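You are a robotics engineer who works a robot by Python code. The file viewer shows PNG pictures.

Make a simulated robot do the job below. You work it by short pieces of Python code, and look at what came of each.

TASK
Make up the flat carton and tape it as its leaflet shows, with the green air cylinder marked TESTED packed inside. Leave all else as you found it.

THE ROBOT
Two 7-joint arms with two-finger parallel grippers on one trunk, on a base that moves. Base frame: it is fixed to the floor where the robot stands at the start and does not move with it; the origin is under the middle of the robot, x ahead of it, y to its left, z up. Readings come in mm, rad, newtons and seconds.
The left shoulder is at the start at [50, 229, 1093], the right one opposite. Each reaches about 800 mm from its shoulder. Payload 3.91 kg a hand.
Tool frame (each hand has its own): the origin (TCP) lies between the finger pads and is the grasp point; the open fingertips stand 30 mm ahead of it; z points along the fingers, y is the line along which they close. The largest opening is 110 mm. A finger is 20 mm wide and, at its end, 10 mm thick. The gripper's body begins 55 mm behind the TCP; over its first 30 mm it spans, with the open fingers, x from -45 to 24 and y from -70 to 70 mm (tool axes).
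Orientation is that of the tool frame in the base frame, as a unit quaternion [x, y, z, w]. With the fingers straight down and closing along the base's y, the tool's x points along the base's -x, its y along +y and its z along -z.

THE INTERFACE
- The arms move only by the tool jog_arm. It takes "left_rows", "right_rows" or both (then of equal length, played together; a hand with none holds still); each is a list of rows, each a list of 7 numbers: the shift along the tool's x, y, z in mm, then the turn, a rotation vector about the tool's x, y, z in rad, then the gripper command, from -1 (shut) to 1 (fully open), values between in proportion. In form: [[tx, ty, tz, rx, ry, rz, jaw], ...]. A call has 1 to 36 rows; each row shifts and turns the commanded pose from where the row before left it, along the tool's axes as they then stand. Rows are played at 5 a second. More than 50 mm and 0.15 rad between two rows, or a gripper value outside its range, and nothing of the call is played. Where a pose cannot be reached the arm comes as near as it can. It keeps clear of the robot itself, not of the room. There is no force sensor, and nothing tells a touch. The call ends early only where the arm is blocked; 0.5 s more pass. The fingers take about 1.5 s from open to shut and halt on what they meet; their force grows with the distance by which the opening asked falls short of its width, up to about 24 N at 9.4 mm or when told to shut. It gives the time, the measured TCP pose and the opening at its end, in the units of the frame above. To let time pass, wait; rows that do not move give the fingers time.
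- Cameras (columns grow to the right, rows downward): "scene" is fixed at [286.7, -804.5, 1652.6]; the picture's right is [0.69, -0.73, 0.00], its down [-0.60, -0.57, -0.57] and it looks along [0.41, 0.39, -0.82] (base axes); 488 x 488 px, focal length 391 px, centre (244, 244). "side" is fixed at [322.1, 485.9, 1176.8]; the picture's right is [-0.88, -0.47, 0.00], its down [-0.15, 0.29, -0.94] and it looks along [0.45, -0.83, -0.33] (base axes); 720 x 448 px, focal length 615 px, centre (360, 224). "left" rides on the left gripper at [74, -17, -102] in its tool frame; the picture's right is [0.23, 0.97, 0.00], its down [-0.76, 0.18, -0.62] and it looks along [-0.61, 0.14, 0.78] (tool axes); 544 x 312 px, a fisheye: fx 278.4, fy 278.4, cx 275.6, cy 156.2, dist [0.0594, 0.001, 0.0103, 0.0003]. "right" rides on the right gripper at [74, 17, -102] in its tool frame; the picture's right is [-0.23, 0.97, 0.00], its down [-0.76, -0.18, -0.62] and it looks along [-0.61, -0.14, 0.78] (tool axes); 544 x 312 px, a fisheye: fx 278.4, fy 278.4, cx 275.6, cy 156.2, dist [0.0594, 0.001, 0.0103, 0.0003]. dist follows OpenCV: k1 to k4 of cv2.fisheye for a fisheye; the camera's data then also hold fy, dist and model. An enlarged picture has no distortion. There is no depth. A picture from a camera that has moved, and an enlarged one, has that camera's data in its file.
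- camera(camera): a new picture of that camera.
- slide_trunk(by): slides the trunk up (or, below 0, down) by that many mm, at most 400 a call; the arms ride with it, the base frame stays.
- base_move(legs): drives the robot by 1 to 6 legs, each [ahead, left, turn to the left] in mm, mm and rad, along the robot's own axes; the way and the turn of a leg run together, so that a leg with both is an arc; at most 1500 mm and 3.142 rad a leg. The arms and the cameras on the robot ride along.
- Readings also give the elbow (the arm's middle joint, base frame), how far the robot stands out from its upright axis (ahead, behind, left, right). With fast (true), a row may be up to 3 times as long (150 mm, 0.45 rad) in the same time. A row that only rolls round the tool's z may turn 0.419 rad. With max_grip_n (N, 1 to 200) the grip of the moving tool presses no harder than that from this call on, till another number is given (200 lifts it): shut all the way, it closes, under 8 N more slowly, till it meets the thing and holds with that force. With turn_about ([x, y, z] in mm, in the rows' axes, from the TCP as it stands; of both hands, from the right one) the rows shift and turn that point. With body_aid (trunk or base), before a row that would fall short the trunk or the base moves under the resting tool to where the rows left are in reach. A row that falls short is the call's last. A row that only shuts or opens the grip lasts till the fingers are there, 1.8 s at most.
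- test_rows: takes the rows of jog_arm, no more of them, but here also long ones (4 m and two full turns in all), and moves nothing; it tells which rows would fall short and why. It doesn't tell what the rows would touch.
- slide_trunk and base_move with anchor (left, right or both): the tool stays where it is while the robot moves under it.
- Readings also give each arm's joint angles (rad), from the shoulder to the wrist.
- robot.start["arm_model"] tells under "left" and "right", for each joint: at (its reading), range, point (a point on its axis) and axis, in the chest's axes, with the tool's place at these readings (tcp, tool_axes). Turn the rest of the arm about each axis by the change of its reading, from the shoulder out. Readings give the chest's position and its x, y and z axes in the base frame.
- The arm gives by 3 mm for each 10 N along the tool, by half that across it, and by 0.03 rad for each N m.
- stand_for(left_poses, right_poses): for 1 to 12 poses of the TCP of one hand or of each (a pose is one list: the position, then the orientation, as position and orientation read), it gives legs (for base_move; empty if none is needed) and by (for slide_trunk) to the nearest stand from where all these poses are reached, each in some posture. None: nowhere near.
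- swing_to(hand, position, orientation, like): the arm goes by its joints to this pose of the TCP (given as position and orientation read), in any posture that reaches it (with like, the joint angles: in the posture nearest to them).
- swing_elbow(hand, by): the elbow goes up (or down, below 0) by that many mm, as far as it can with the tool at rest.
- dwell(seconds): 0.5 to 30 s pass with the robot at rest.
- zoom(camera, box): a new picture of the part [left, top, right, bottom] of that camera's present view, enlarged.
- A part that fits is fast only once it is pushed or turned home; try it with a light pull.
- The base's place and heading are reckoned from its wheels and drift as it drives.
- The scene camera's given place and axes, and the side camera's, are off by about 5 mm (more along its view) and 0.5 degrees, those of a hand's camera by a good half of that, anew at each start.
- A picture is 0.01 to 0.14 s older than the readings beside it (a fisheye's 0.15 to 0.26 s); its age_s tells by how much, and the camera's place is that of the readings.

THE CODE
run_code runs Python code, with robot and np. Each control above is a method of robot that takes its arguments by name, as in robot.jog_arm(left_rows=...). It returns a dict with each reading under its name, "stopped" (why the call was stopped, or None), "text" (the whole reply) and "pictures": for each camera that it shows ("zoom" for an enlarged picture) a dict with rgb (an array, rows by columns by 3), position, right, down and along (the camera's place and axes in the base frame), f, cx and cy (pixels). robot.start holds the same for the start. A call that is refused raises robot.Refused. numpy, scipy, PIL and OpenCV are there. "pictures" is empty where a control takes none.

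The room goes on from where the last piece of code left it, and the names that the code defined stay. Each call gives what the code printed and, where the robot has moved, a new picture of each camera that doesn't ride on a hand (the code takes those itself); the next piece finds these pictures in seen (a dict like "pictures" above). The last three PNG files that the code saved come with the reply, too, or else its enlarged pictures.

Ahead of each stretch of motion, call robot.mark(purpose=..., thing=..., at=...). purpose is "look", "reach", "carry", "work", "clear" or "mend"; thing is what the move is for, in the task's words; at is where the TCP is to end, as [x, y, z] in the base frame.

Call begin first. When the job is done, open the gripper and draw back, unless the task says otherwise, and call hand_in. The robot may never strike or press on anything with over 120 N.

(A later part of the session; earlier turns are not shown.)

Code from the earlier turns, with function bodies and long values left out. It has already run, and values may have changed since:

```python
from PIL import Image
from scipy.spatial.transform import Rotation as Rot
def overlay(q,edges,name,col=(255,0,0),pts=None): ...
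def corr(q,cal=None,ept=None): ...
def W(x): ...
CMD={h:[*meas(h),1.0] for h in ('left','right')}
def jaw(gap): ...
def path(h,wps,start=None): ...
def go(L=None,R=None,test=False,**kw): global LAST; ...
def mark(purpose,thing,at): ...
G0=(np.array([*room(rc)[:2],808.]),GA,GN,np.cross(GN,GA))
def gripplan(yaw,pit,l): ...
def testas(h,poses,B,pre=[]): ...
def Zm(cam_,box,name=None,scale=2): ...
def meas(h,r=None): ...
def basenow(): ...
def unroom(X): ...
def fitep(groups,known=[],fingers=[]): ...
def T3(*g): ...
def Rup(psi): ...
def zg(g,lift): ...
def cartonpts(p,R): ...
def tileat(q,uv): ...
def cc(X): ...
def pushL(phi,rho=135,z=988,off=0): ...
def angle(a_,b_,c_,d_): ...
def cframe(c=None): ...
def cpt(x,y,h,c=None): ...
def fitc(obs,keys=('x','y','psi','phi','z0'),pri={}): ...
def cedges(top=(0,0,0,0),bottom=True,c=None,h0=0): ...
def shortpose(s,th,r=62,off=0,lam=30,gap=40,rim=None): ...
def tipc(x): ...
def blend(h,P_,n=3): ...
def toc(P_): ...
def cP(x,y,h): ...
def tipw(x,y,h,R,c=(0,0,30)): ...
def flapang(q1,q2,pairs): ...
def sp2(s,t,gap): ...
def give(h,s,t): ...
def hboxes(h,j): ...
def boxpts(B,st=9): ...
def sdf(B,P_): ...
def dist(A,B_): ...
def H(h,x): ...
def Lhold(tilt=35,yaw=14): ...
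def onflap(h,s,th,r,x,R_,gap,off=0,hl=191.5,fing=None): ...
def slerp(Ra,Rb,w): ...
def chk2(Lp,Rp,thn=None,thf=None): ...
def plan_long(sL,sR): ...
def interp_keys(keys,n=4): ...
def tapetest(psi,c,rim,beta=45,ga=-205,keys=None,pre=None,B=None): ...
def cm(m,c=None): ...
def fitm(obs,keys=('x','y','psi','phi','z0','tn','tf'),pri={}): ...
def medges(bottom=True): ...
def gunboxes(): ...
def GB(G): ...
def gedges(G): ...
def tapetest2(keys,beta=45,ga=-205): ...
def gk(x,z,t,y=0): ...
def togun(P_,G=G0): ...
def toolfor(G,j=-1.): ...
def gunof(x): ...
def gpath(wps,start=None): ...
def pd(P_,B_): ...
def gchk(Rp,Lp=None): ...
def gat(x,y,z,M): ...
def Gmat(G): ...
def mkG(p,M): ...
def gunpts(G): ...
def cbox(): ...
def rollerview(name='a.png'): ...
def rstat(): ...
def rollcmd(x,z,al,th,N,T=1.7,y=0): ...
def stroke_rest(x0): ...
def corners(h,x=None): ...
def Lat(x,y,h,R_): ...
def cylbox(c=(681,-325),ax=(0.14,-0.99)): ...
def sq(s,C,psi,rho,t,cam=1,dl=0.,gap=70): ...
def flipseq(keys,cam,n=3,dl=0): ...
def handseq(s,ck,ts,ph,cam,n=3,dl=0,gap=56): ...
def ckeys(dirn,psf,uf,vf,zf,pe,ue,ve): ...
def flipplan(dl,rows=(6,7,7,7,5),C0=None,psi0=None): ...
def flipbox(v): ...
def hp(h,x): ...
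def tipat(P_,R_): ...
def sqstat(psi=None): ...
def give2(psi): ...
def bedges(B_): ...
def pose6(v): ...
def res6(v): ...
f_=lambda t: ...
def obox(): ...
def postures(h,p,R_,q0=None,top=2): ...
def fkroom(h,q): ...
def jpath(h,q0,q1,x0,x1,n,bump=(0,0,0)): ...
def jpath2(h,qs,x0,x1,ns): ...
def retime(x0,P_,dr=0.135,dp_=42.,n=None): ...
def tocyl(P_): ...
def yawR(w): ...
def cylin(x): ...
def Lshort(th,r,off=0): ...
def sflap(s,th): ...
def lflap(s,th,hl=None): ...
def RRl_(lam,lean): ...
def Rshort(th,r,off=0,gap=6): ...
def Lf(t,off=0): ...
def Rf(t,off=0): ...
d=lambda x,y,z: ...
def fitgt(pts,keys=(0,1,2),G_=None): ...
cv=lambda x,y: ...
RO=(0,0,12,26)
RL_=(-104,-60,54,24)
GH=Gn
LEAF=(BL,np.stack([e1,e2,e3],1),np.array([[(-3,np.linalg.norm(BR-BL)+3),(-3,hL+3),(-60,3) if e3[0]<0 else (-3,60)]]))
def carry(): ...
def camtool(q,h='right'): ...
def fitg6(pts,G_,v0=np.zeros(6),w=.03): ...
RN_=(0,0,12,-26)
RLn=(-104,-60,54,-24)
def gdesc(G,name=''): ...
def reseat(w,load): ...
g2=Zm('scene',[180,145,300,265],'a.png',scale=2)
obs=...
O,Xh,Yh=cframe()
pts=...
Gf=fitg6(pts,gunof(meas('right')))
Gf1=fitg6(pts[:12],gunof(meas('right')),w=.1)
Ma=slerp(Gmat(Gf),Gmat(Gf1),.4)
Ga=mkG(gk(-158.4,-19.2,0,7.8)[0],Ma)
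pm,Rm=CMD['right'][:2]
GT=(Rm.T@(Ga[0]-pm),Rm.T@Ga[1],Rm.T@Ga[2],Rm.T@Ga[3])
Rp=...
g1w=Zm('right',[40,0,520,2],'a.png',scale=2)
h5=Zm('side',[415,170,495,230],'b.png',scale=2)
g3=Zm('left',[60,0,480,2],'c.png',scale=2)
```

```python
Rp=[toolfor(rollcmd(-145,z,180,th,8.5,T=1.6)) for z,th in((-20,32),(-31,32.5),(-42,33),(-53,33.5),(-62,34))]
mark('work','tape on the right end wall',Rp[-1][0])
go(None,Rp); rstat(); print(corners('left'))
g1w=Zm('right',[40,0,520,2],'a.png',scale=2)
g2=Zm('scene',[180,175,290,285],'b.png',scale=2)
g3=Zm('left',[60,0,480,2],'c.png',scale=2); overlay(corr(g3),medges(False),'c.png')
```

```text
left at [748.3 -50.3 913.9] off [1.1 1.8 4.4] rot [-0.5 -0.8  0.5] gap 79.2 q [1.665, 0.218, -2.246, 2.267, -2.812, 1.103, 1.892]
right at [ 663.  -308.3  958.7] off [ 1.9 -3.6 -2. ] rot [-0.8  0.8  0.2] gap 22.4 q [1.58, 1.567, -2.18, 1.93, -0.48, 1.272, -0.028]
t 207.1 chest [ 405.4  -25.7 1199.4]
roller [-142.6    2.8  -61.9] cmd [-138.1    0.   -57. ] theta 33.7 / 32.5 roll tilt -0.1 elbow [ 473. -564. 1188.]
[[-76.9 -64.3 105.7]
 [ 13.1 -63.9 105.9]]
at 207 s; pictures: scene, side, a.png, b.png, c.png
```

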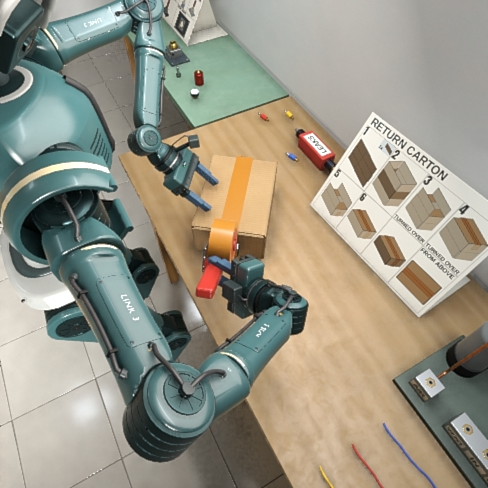

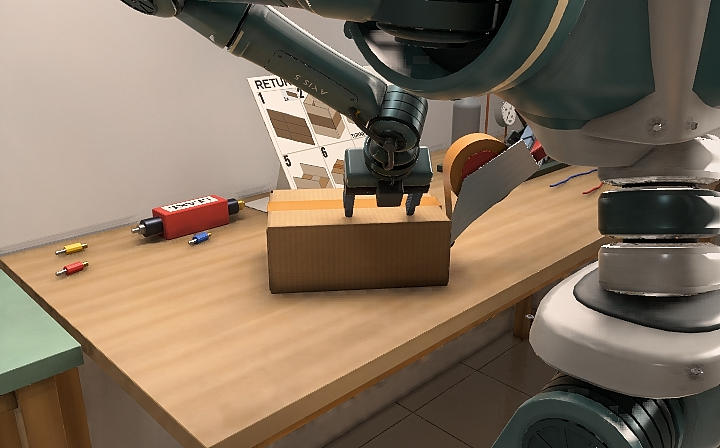

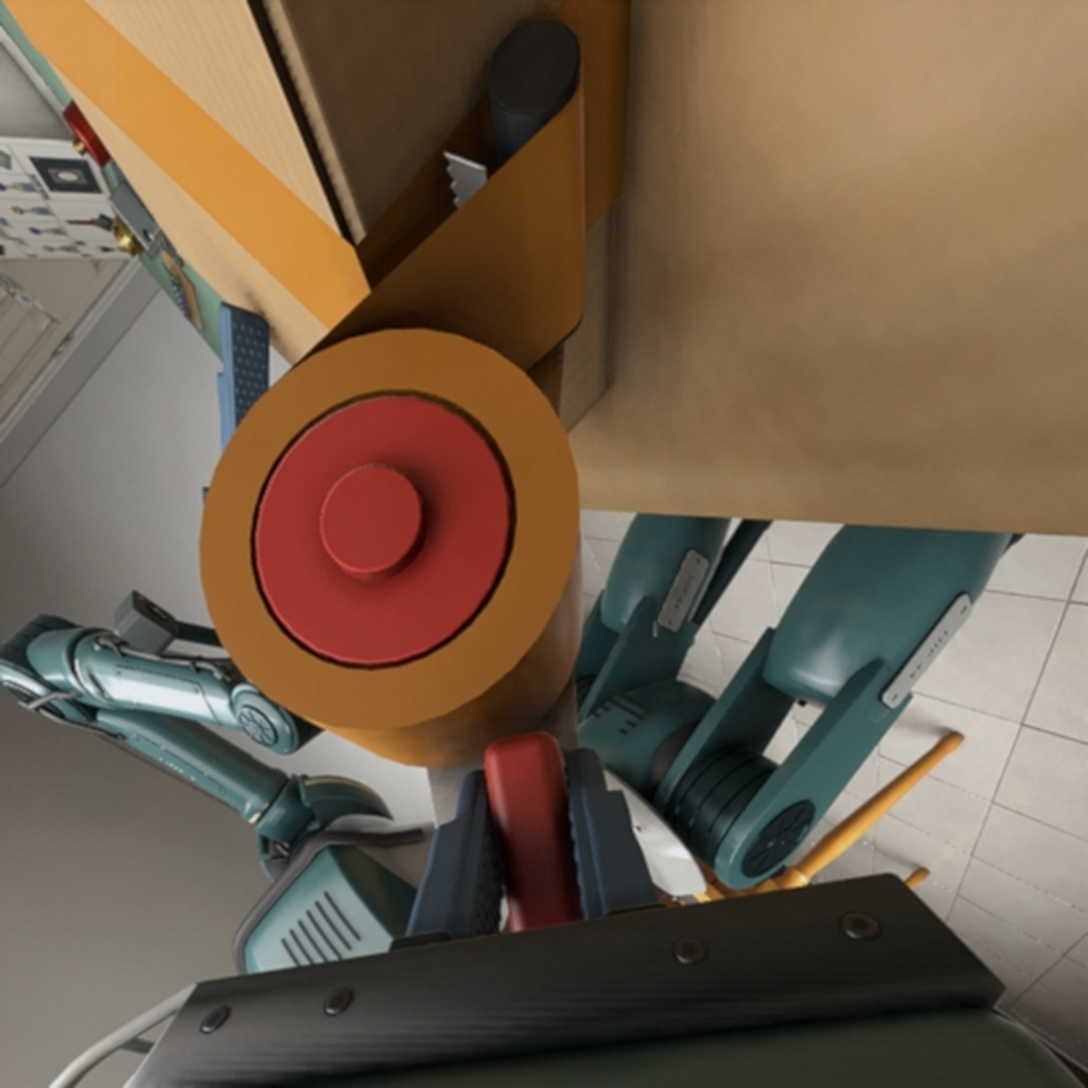

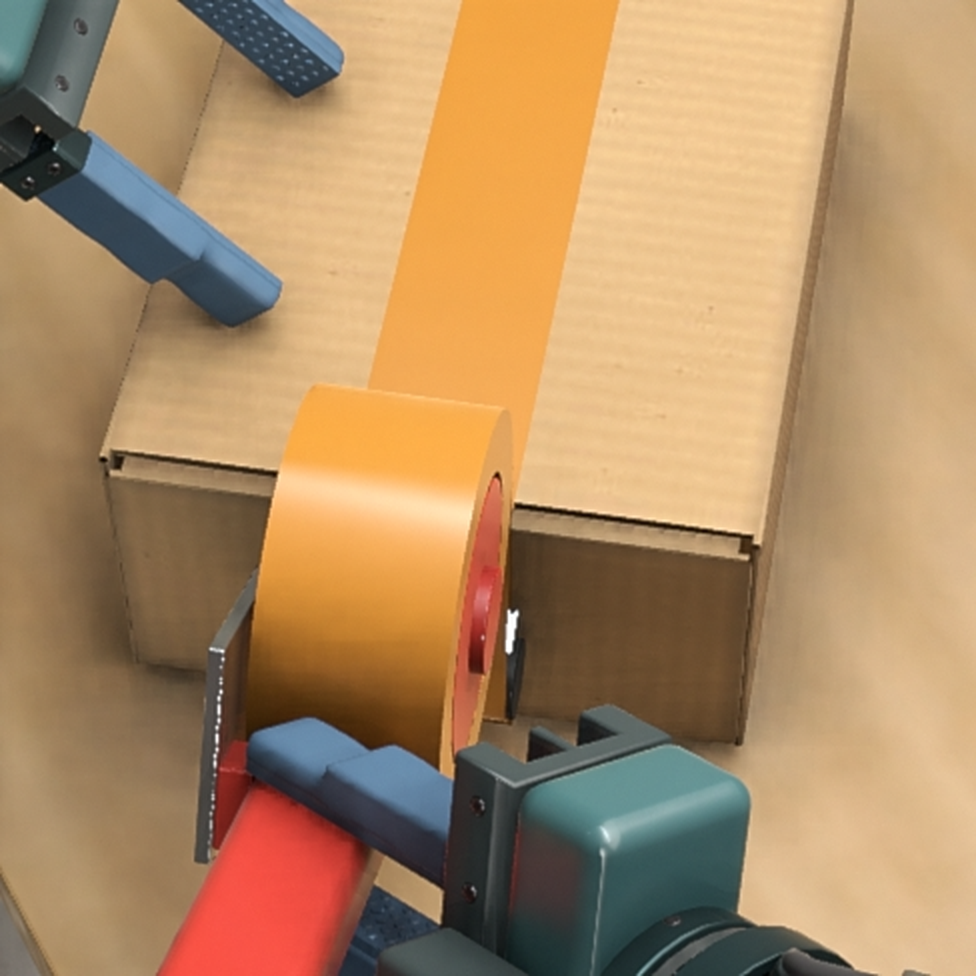

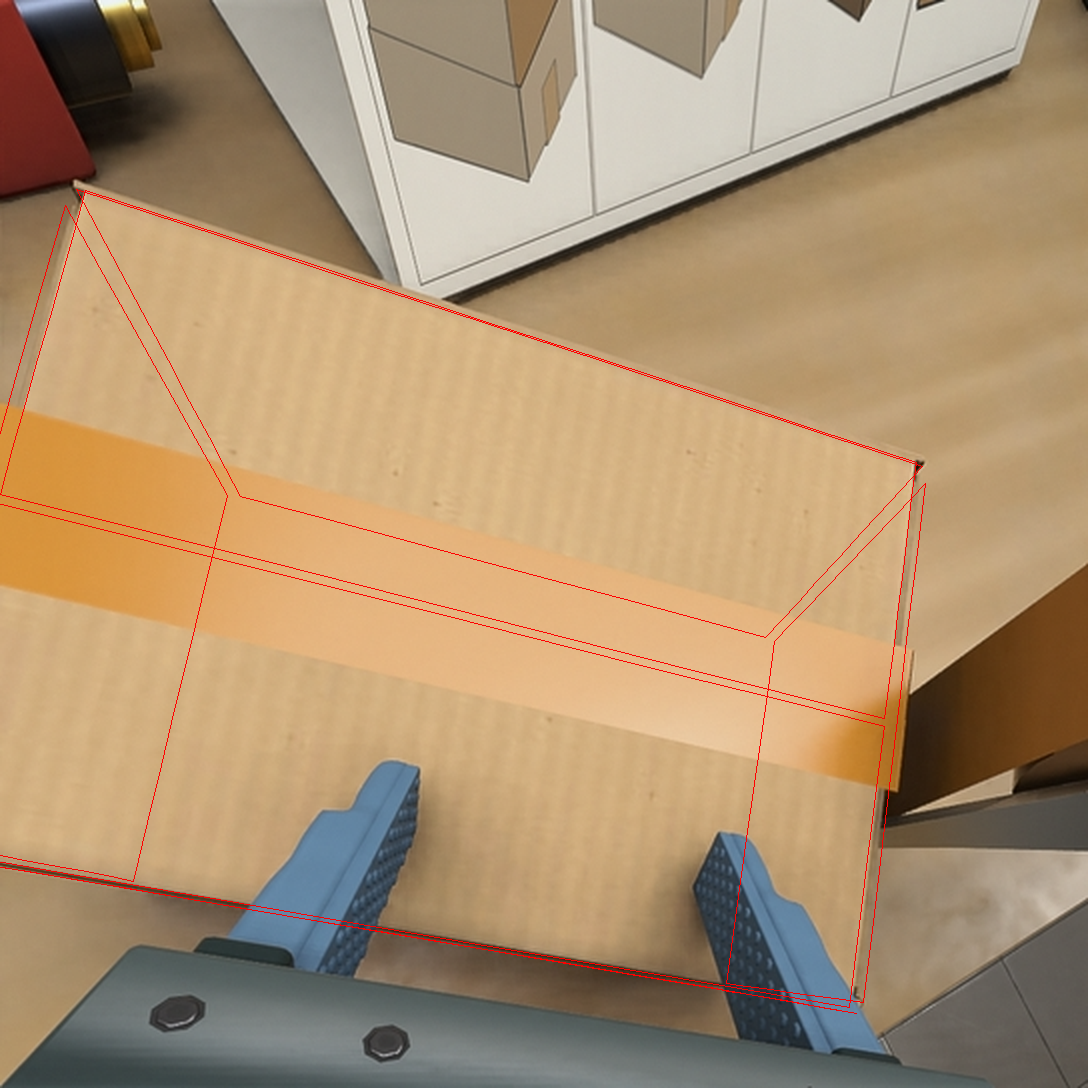

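```python
Rp=gpath([(gk(-138.0,-58.5,45),2),(gk(-138.3,-59.5,55),3)])
gchk(Rp)
mark('work','cutting the tape',Rp[-1][0])
go(None,Rp); rstat(); print(corners('left'))
g1w=Zm('right',[40,0,520,2],'a.png',scale=2)
h5=Zm('side',[400,130,560,260],'b.png',scale=2)
```

```text
0 roller [-138.    0.  -58.] carton -7 gun-L 59 R-L 172 R-carton 136 umax 800
1 roller [-138.    0.  -58.] carton -7 gun-L 51 R-L 160 R-carton 130 umax 818
2 roller [-138.   -0.  -59.] carton -7 gun-L 47 R-L 153 R-carton 128 umax 828
3 roller [-138.   -0.  -59.] carton -9 gun-L 43 R-L 147 R-carton 125 umax 838
4 roller [-138.    0.  -60.] carton -10 gun-L 39 R-L 140 R-carton 123 umax 849
left at [748.2 -50.4 913.9] off [1.  1.7 4.4] rot [-0.5 -0.8  0.5] gap 79.2 q [1.665, 0.218, -2.246, 2.267, -2.813, 1.103, 1.892]
right at [ 699.1 -261.3 1004.9] off [ 0.  -4.9  0.3] rot [-1.2  1.   0.3] gap 22.3 q [1.717, 1.393, -2.049, 2.018, -0.632, 1.269, 0.668]
t 208.6 chest [ 405.7  -26.1 1199.3]
roller [-146.9    2.5  -61.4] cmd [-138.3    0.   -59.5] theta 56.5 / 55.0 roll tilt -0.0 elbow [ 534. -556. 1201.]
[[-76.9 -64.3 105.7]
 [ 13.1 -64.  105.9]]
at 209 s; pictures: scene, side, a.png, b.png
```

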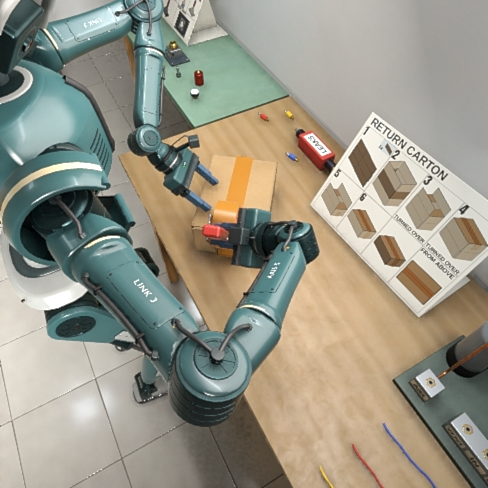

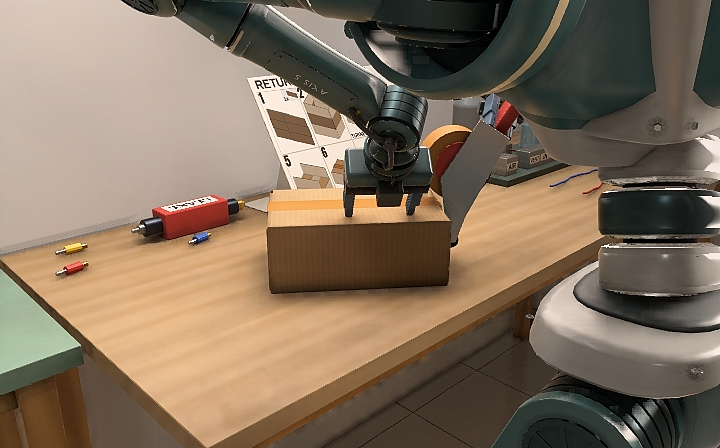

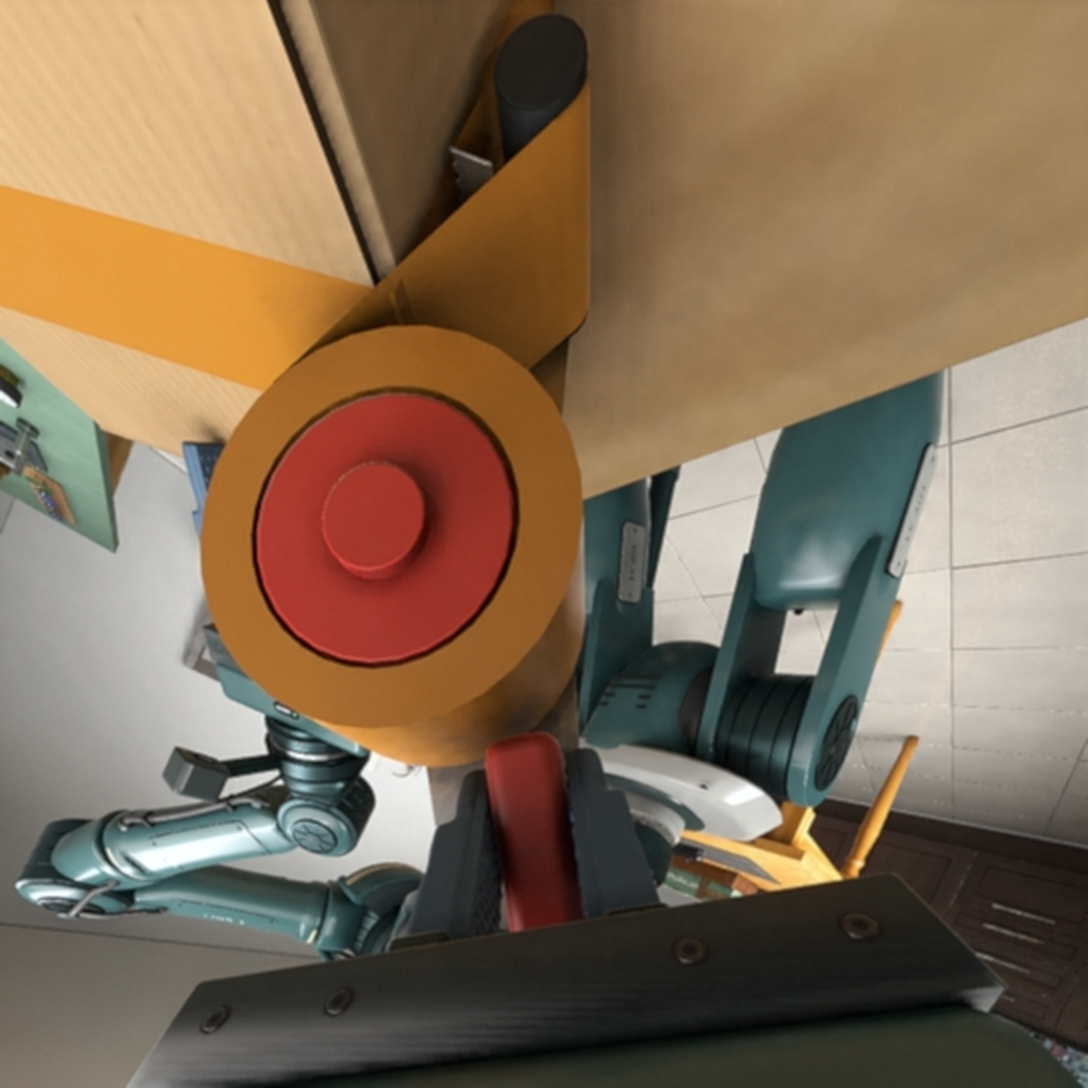

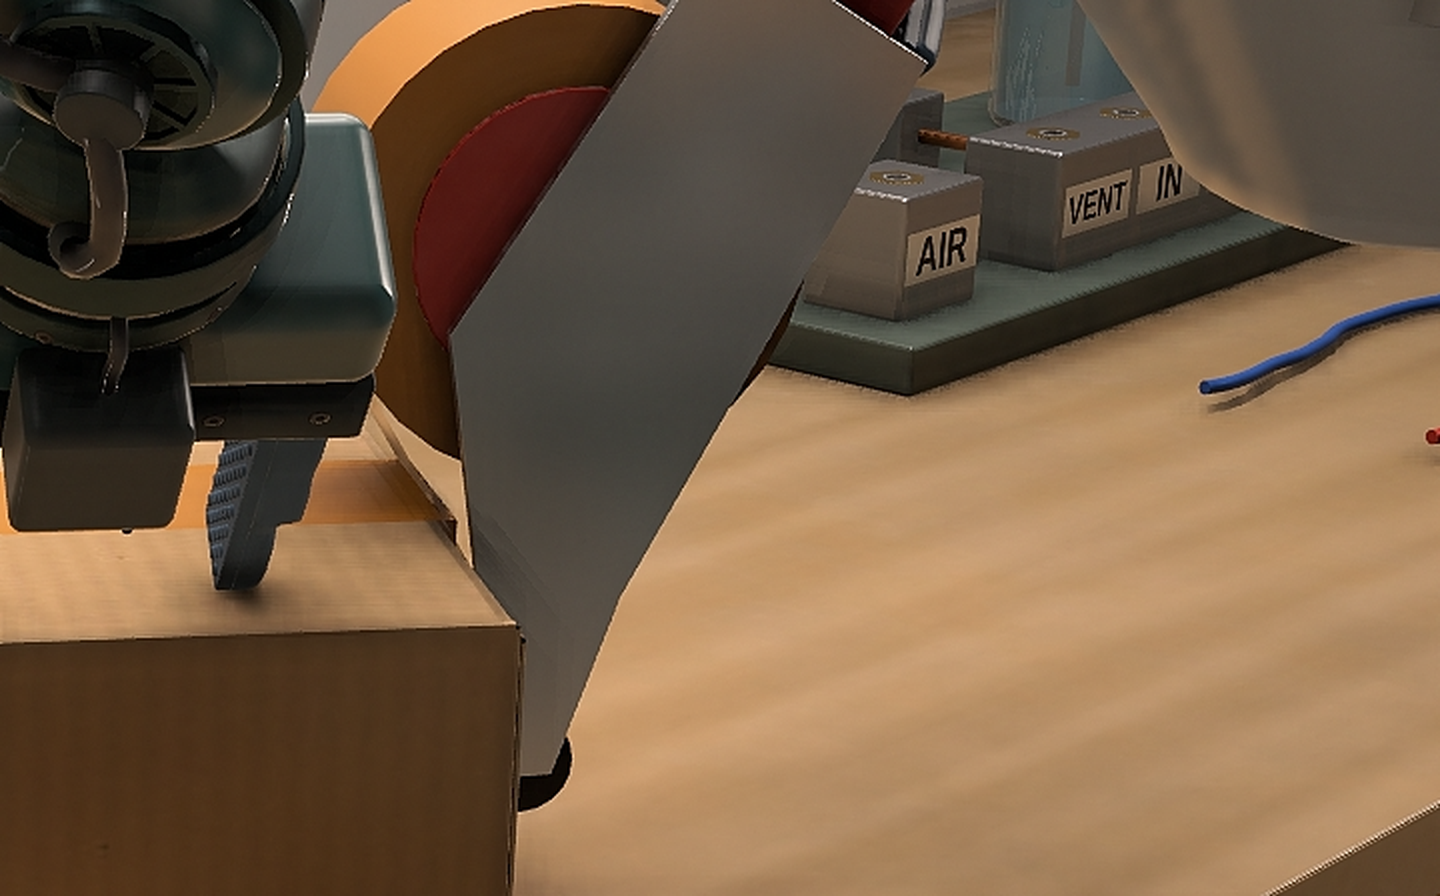

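```python
gz=Zm('right',[215,0,315,70],'a.png',scale=2)
```

```text
at 209 s; pictures: a.png
```

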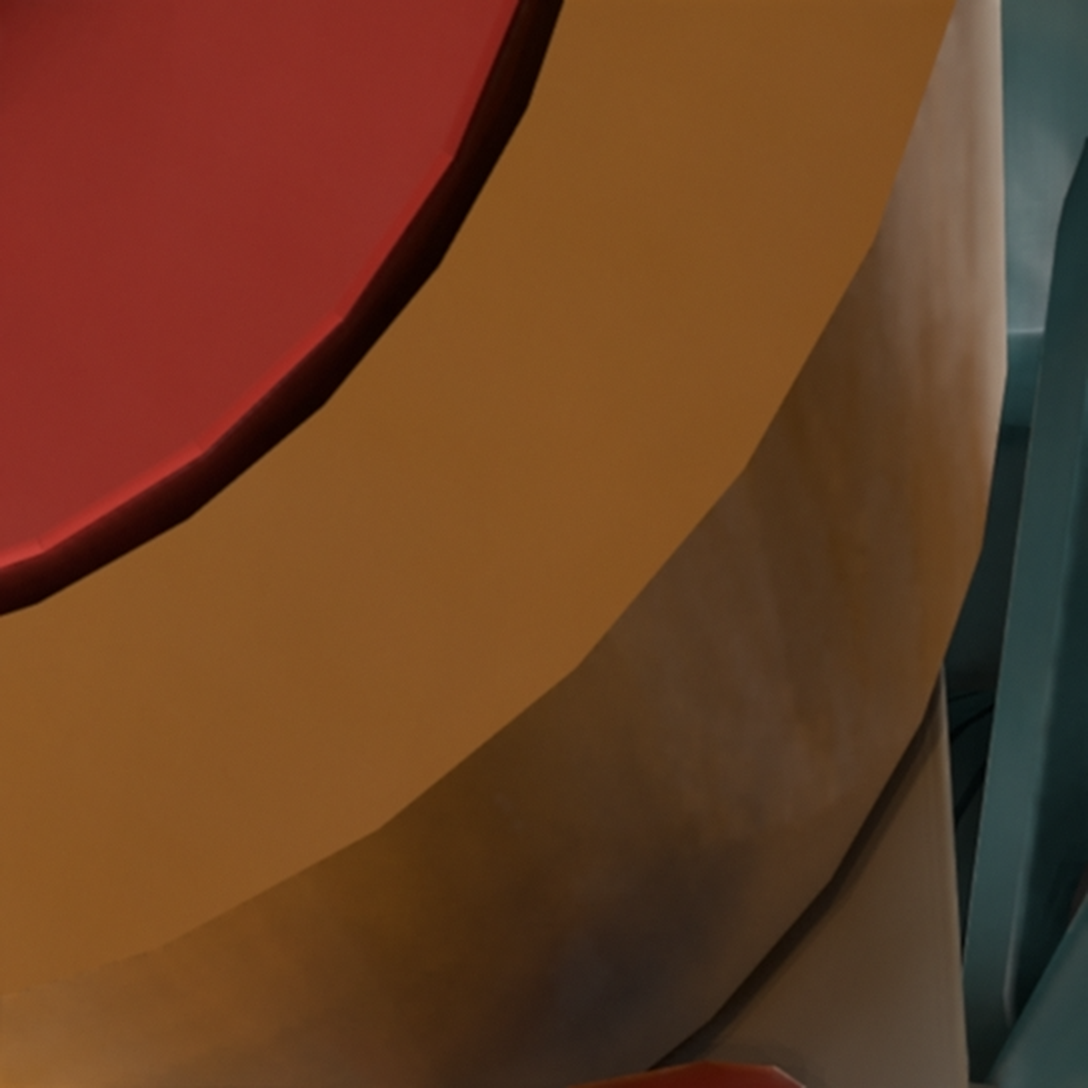

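```python
gz=Zm('right',[55,0,505,2],'a.png',scale=2)
im=Image.open('a.png').crop((390,0,640,250)).resize((1000,1000),Image.LANCZOS)
a_=np.asarray(im).astype(float); Image.fromarray(np.clip(255*(a_/190)**.7,0,255).astype(np.uint8)).save('a.png')
```

```text
at 209 s; pictures: a.png
```

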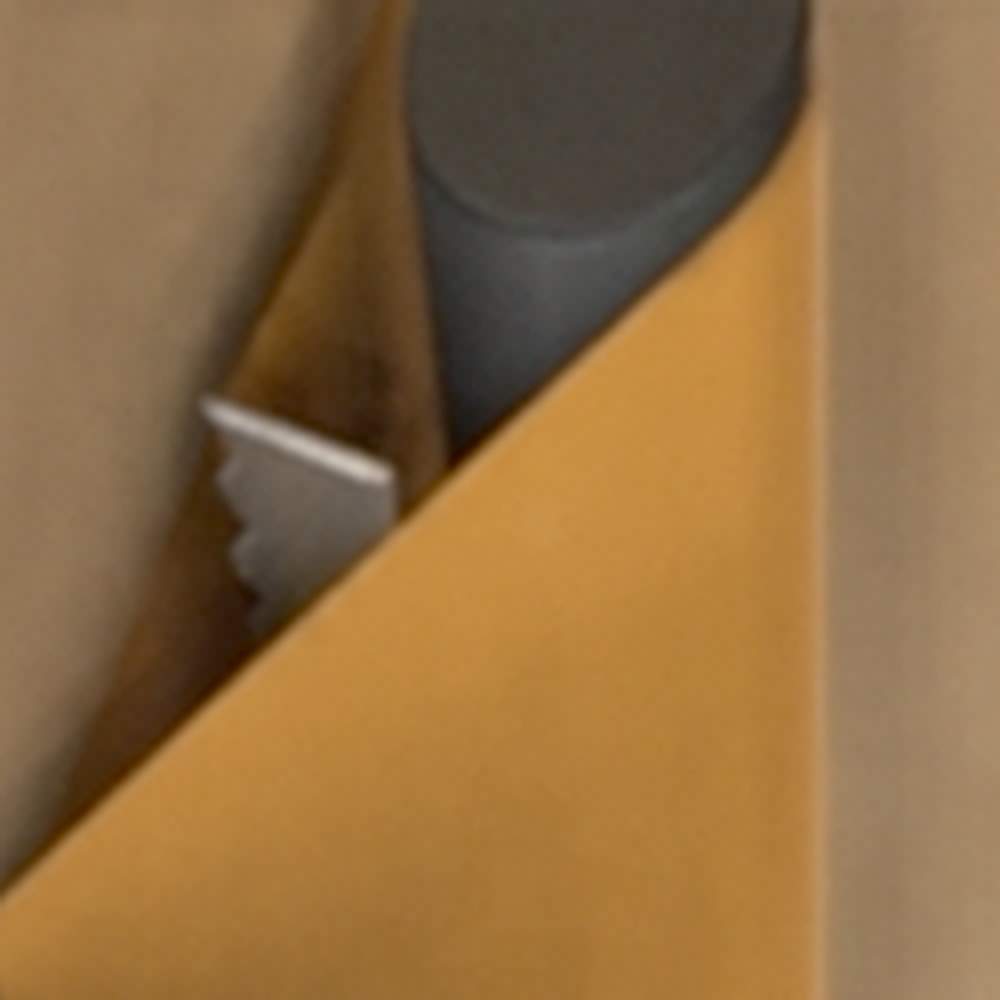

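```python
Rp=gpath([(gk(-160,-60,53,2),3)])
mark('clear','tape gun off the carton',Rp[-1][0])
go(None,Rp); rstat()
g1w=Zm('right',[40,0,520,2],'a.png',scale=2)
h5=Zm('side',[410,170,510,265],'b.png',scale=2)
```

```text
left at [748.3 -50.3 913.9] off [1.1 1.8 4.4] rot [-0.5 -0.8  0.5] gap 79.2 q [1.665, 0.216, -2.246, 2.267, -2.812, 1.105, 1.892]
right at [ 686.5 -281.3 1000.6] off [ 3.1 -1.8 -0.4] rot [-0.2 -0.   0.1] gap 21.9 q [1.695, 1.487, -2.047, 2.025, -0.641, 1.304, 0.567]
t 209.6 chest [ 405.4  -26.  1199.9]
roller [-160.     5.8  -60.7] cmd [-160.    2.  -60.] theta 53.1 / 53.0 roll tilt 0.2 elbow [ 502. -563. 1197.]
at 210 s; pictures: scene, side, a.png, b.png
```

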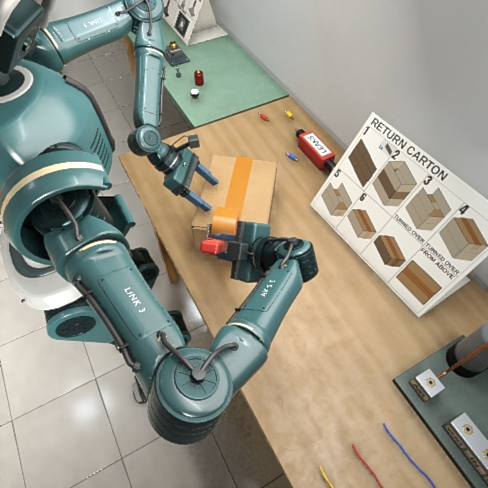

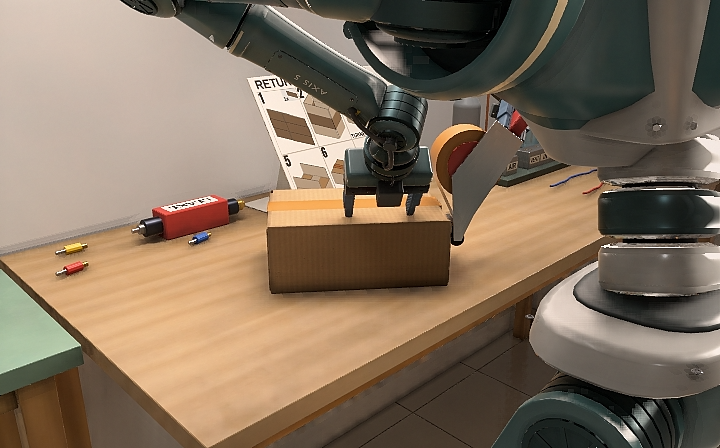

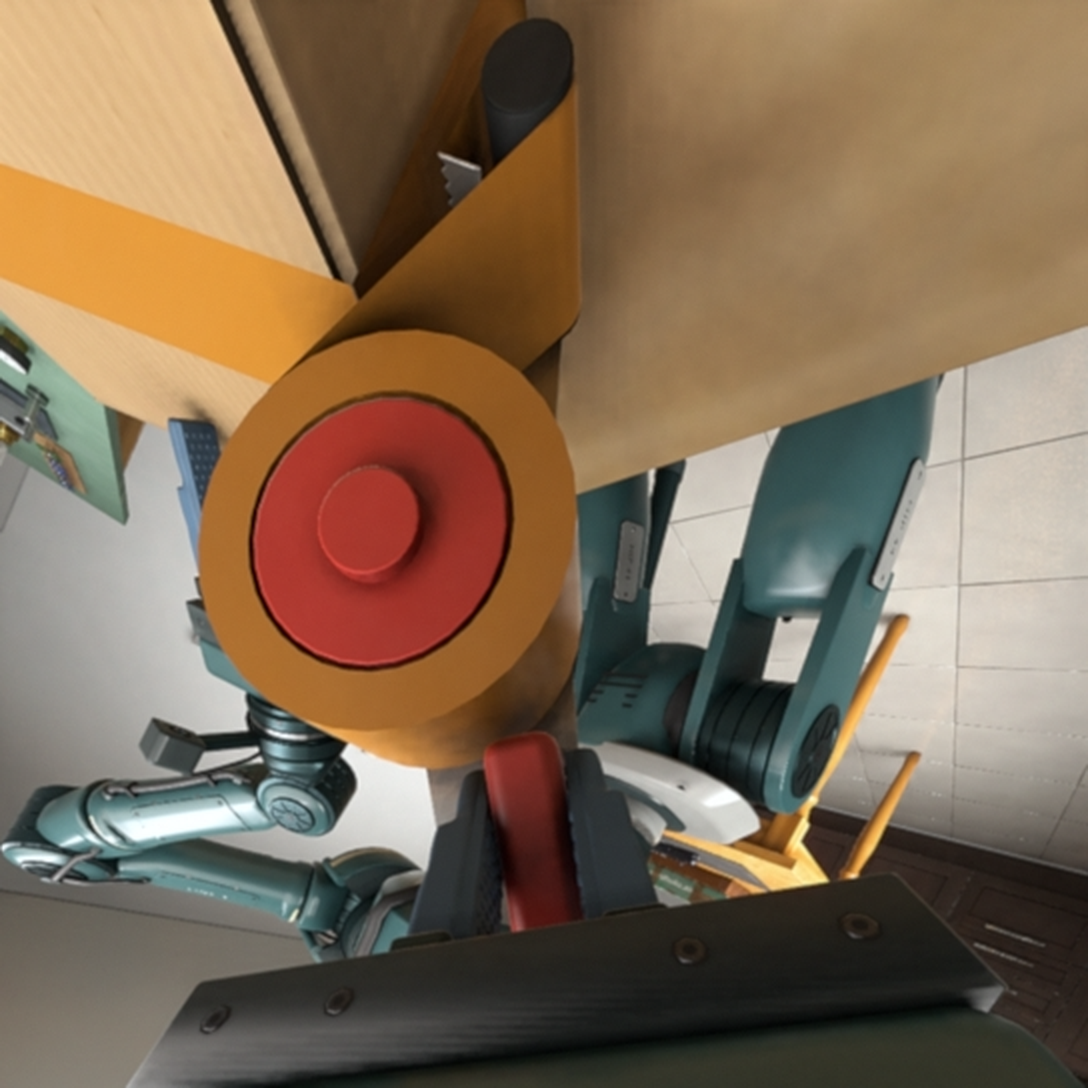

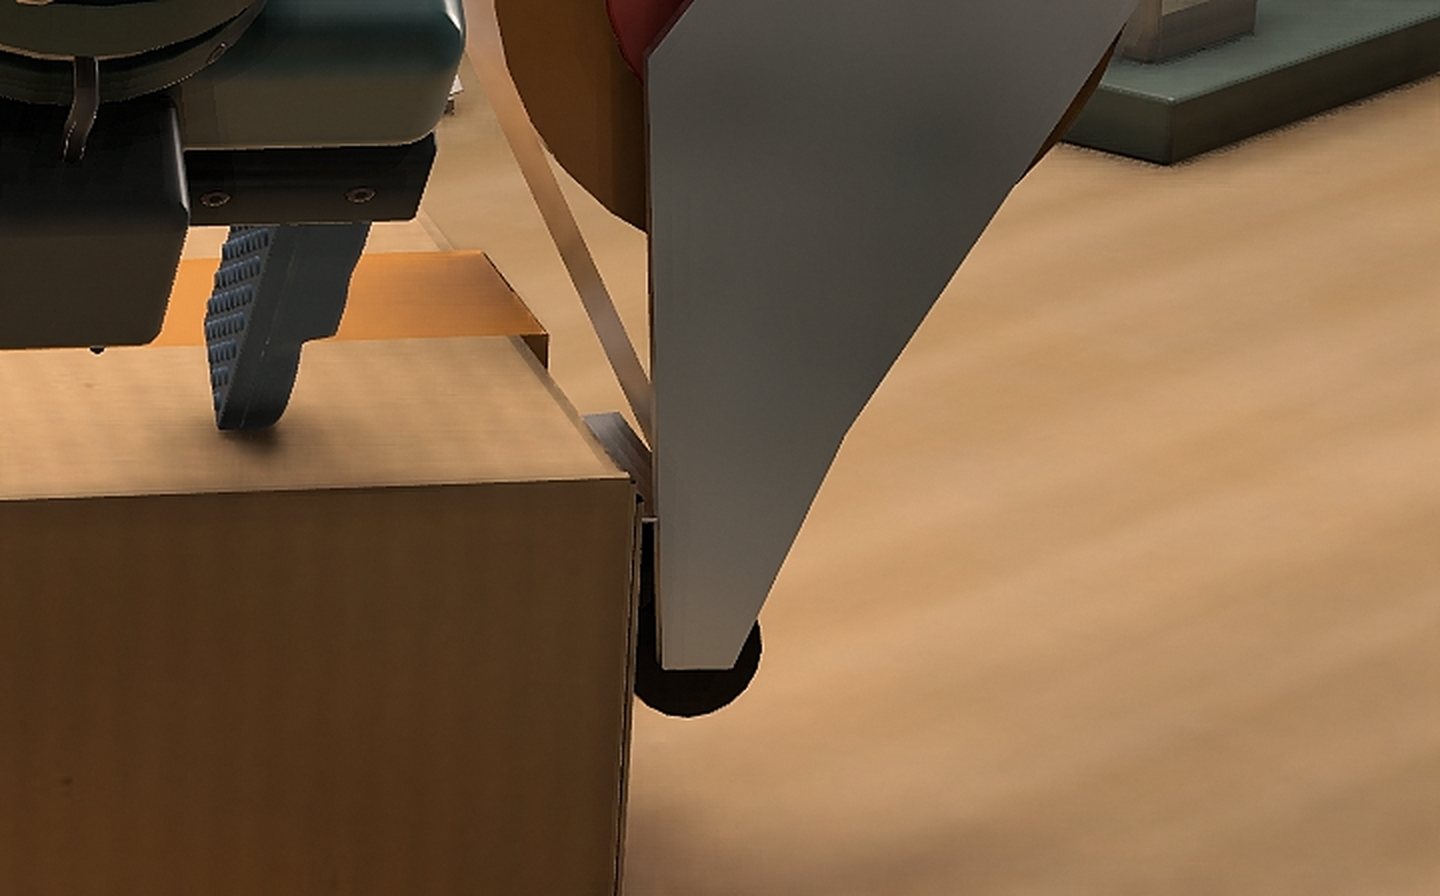

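```python
acc=[]
for i in range(3):
    gz=Zm('right',[40,0,520,2],'a.png',scale=2); acc.append(np.asarray(Image.open('a.png')).astype(float))
a_=np.mean(acc,0)[0:260,380:640]
a_=np.clip(255*((a_-10)/140).clip(0,None)**.8,0,255).astype(np.uint8)
Image.fromarray(a_).resize((1040,1040),Image.BICUBIC).save('a.png')
g3=Zm('left',[330,40,544,254],'b.png',scale=2)
```

```text
at 210 s; pictures: a.png, b.png
```

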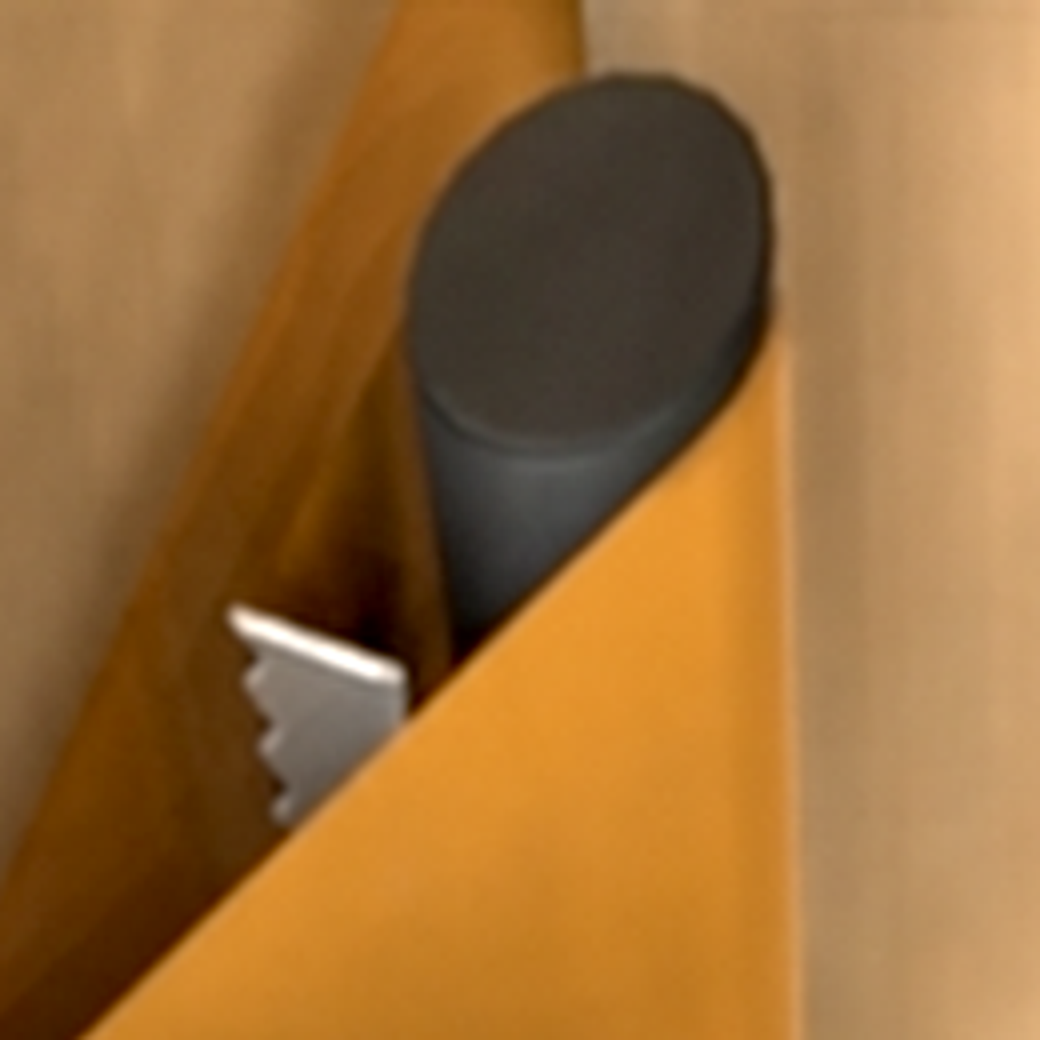

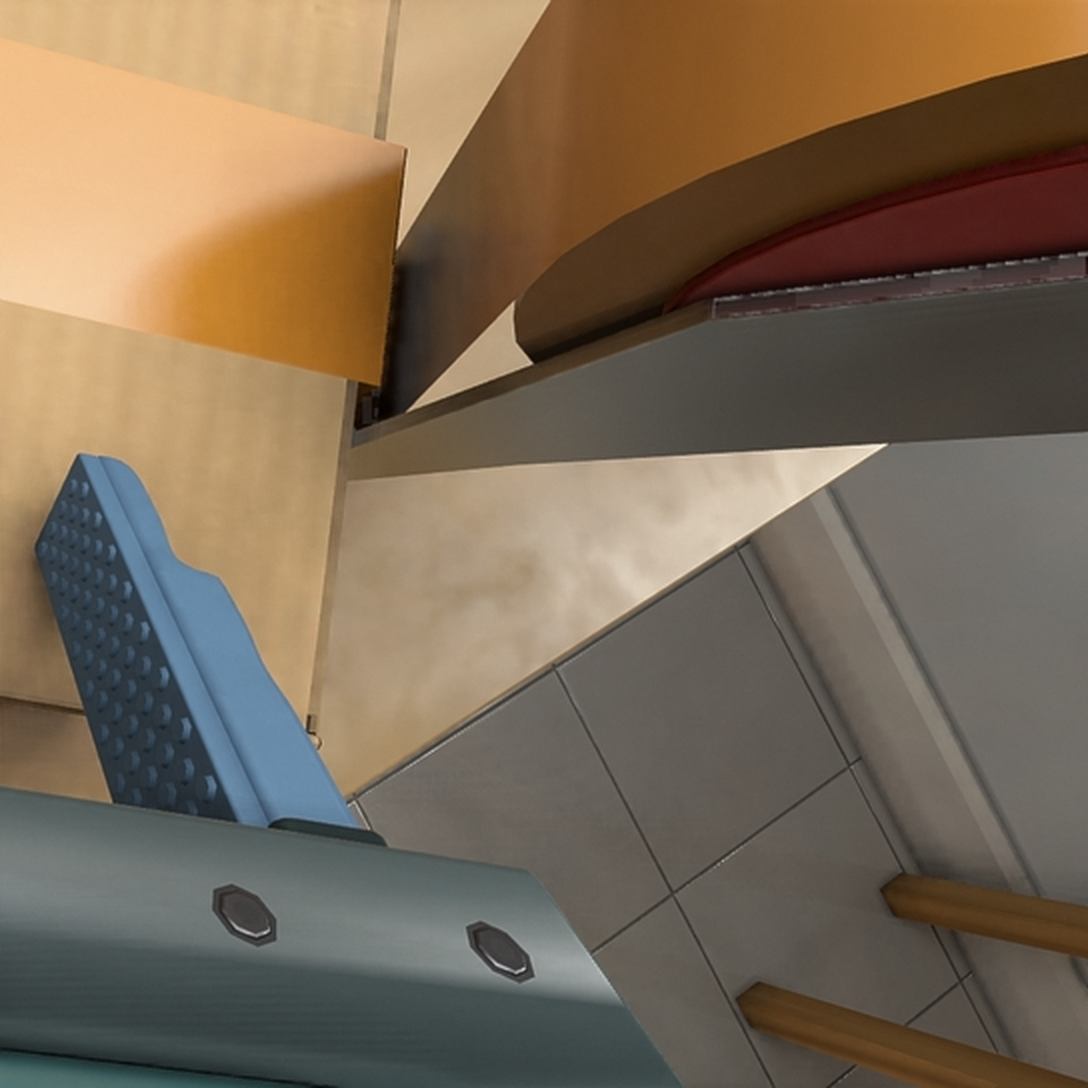

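```python
Gh=mkG((G0[0]+GH[0])/2*[1,1,0]+[0,0,808.],Gmat(G0)); print(Gh[0],toc(Gh[0]))
Mc=Gmat(gunof(CMD['right'])); Mh=Gmat(Gh); print(np.degrees(Rot.from_matrix(Mh@Mc.T).magnitude()))
Rp=gpath([(gat(-192,28,-50,slerp(Mc,Mh,.1)),2),(gat(-196,108,-26,slerp(Mc,Mh,.42)),5),(gat(-152,198,-20,slerp(Mc,Mh,.82)),6),(mkG(Gh[0]+[0,0,36],Mh),3),(mkG(Gh[0]+[0,0,11],Mh),2)])
p0,R0,j0=CMD['left']; RLe=Lhold(40,-4); ple=cP(240,-112,190)
Lp=path('left',[(p0+[0,0,30]-6*Yh,R0,jaw(88),2),(cP(70,-112,182),slerp(R0,RLe,.4),1.,3),(ple,RLe,1.,5)])
for i,x in enumerate(Rp):
    P_=gunpts(gunof(x)); l=Lp[min(i,len(Lp)-1)]
    print(i,x[0].round(),'carton %.0f'%pd(P_,cbox()),'table %.0f'%(P_[:,2].min()-779.5),'hand-table %.0f'%(hp('right',x)[:,2].min()-779.5),'leaf %.0f %.0f'%(pd(P_,LEAF),pd(hp('right',x),LEAF)),'L-carton %.0f'%dist(H('left',l),cbox())[0])
go(Lp,Rp,test=True)
```

```text
[ 933.9 -315.8  808. ] [-125.8  232.8   28.7]
115.57756227704745
0 [ 674. -306. 1001.] carton 31 table 38 hand-table 190 leaf 278 324 L-carton 12
1 [ 665. -329. 1001.] carton 44 table 41 hand-table 193 leaf 280 334 L-carton 25
2 [ 658. -349.  998.] carton 51 table 44 hand-table 189 leaf 277 338 L-carton 34
3 [ 659. -368.  994.] carton 53 table 48 hand-table 186 leaf 270 337 L-carton 42
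4 [ 666. -386.  989.] carton 52 table 52 hand-table 181 leaf 258 333 L-carton 47
5 [ 676. -402.  982.] carton 51 table 54 hand-table 174 leaf 246 328 L-carton 51
6 [ 686. -417.  973.] carton 52 table 56 hand-table 165 leaf 235 322 L-carton 54
7 [ 698. -431.  962.] carton 53 table 56 hand-table 152 leaf 223 315 L-carton 56
8 [ 714. -444.  950.] carton 55 table 56 hand-table 140 leaf 212 308 L-carton 57
9 [ 733. -457.  939.] carton 59 table 57 hand-table 127 leaf 200 299 L-carton 69
10 [ 753. -468.  927.] carton 67 table 57 hand-table 115 leaf 188 286 L-carton 69
11 [ 776. -479.  915.] carton 78 table 58 hand-table 103 leaf 174 266 L-carton 69
12 [ 800. -487.  904.] carton 89 table 58 hand-table 92 leaf 157 245 L-carton 69
13 [ 826. -493.  890.] carton 101 table 55 hand-table 79 leaf 136 220 L-carton 69
14 [ 853. -499.  873.] carton 115 table 46 hand-table 63 leaf 115 191 L-carton 69
15 [ 872. -504.  855.] carton 124 table 36 hand-table 46 leaf 102 167 L-carton 69
16 [ 872. -504.  844.] carton 124 table 25 hand-table 35 leaf 98 162 L-carton 69
17 [ 872. -504.  830.] carton 124 table 12 hand-table 21 leaf 95 155 L-carton 69
left_rows 18 max step 44.4 0.009
right_rows 18 max step 32.7 0.134
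every row is in reach
at 210 s; pictures: scene, side
```

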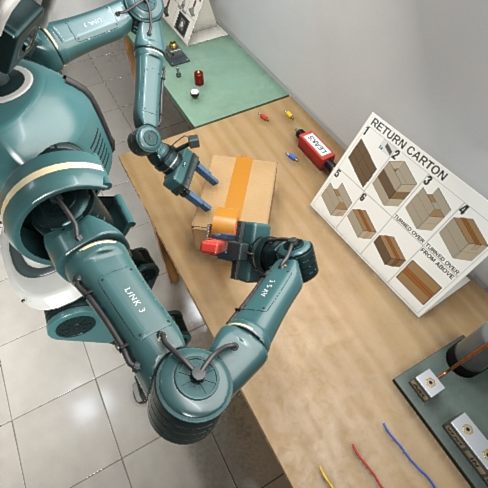

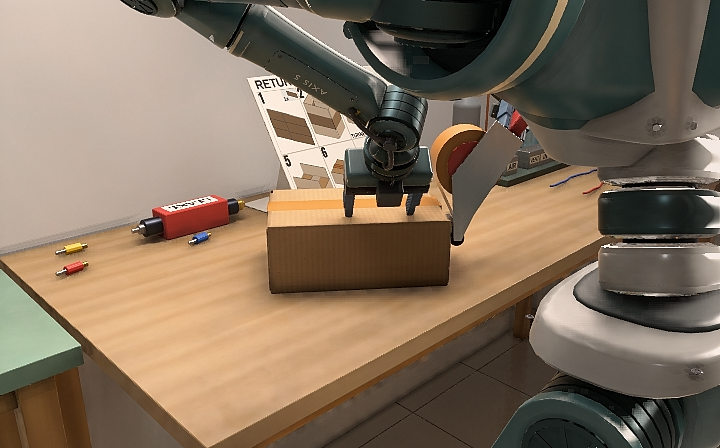

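```python
Rp=gpath([(gat(-192,28,-54,slerp(Mc,Mh,.1)),2),(gat(-196,108,-44,slerp(Mc,Mh,.42)),5),(gat(-152,198,-46,slerp(Mc,Mh,.82)),6),(mkG(Gh[0]+[-2,0,19],Mh),3),(mkG(Gh[0]+[0,0,10],Mh),1)])
print([round(gunpts(gunof(x))[:,2].min()-779.5) for x in Rp],[round(pd(gunpts(gunof(x)),cbox())) for x in Rp])
mark('carry','tape gun',toolfor(Gh)[0])
go(Lp,Rp)
g1w=Zm('right',[40,0,520,2],'a.png',scale=2); overlay(corr(g1w),gedges(gunof(CMD['right'])),'a.png')
h5=Zm('side',[430,160,550,235],'b.png',scale=2); overlay(corr(h5),gedges(Gh),'b.png')
g3=Zm('left',[60,0,520,2],'c.png',scale=2)
```

```text
[36, 37, 38, 38, 39, 39, 38, 36, 35, 34, 33, 32, 32, 30, 26, 20, 10] [31, 44, 51, 53, 52, 51, 52, 53, 55, 59, 68, 79, 89, 101, 113, 123, 124]
left at [885.8 187.9 968.5] off [-3.2  3.  -0.8] rot [-0.1 -0.1 -0.1] gap 109.9 q [1.822, 1.114, -2.171, 2.026, -1.841, 0.501, 0.293]
right at [ 873.  -504.6  828.9] off [ 1.3 -1.  -0.6] rot [ 0.1 -0.1 -0.1] gap 21.9 q [1.213, 1.023, -1.946, 0.721, -0.429, 1.271, -2.129]
t 214.2 chest [ 407.6  -26.9 1201.4]
at 214 s; pictures: scene, side, a.png, b.png, c.png
```

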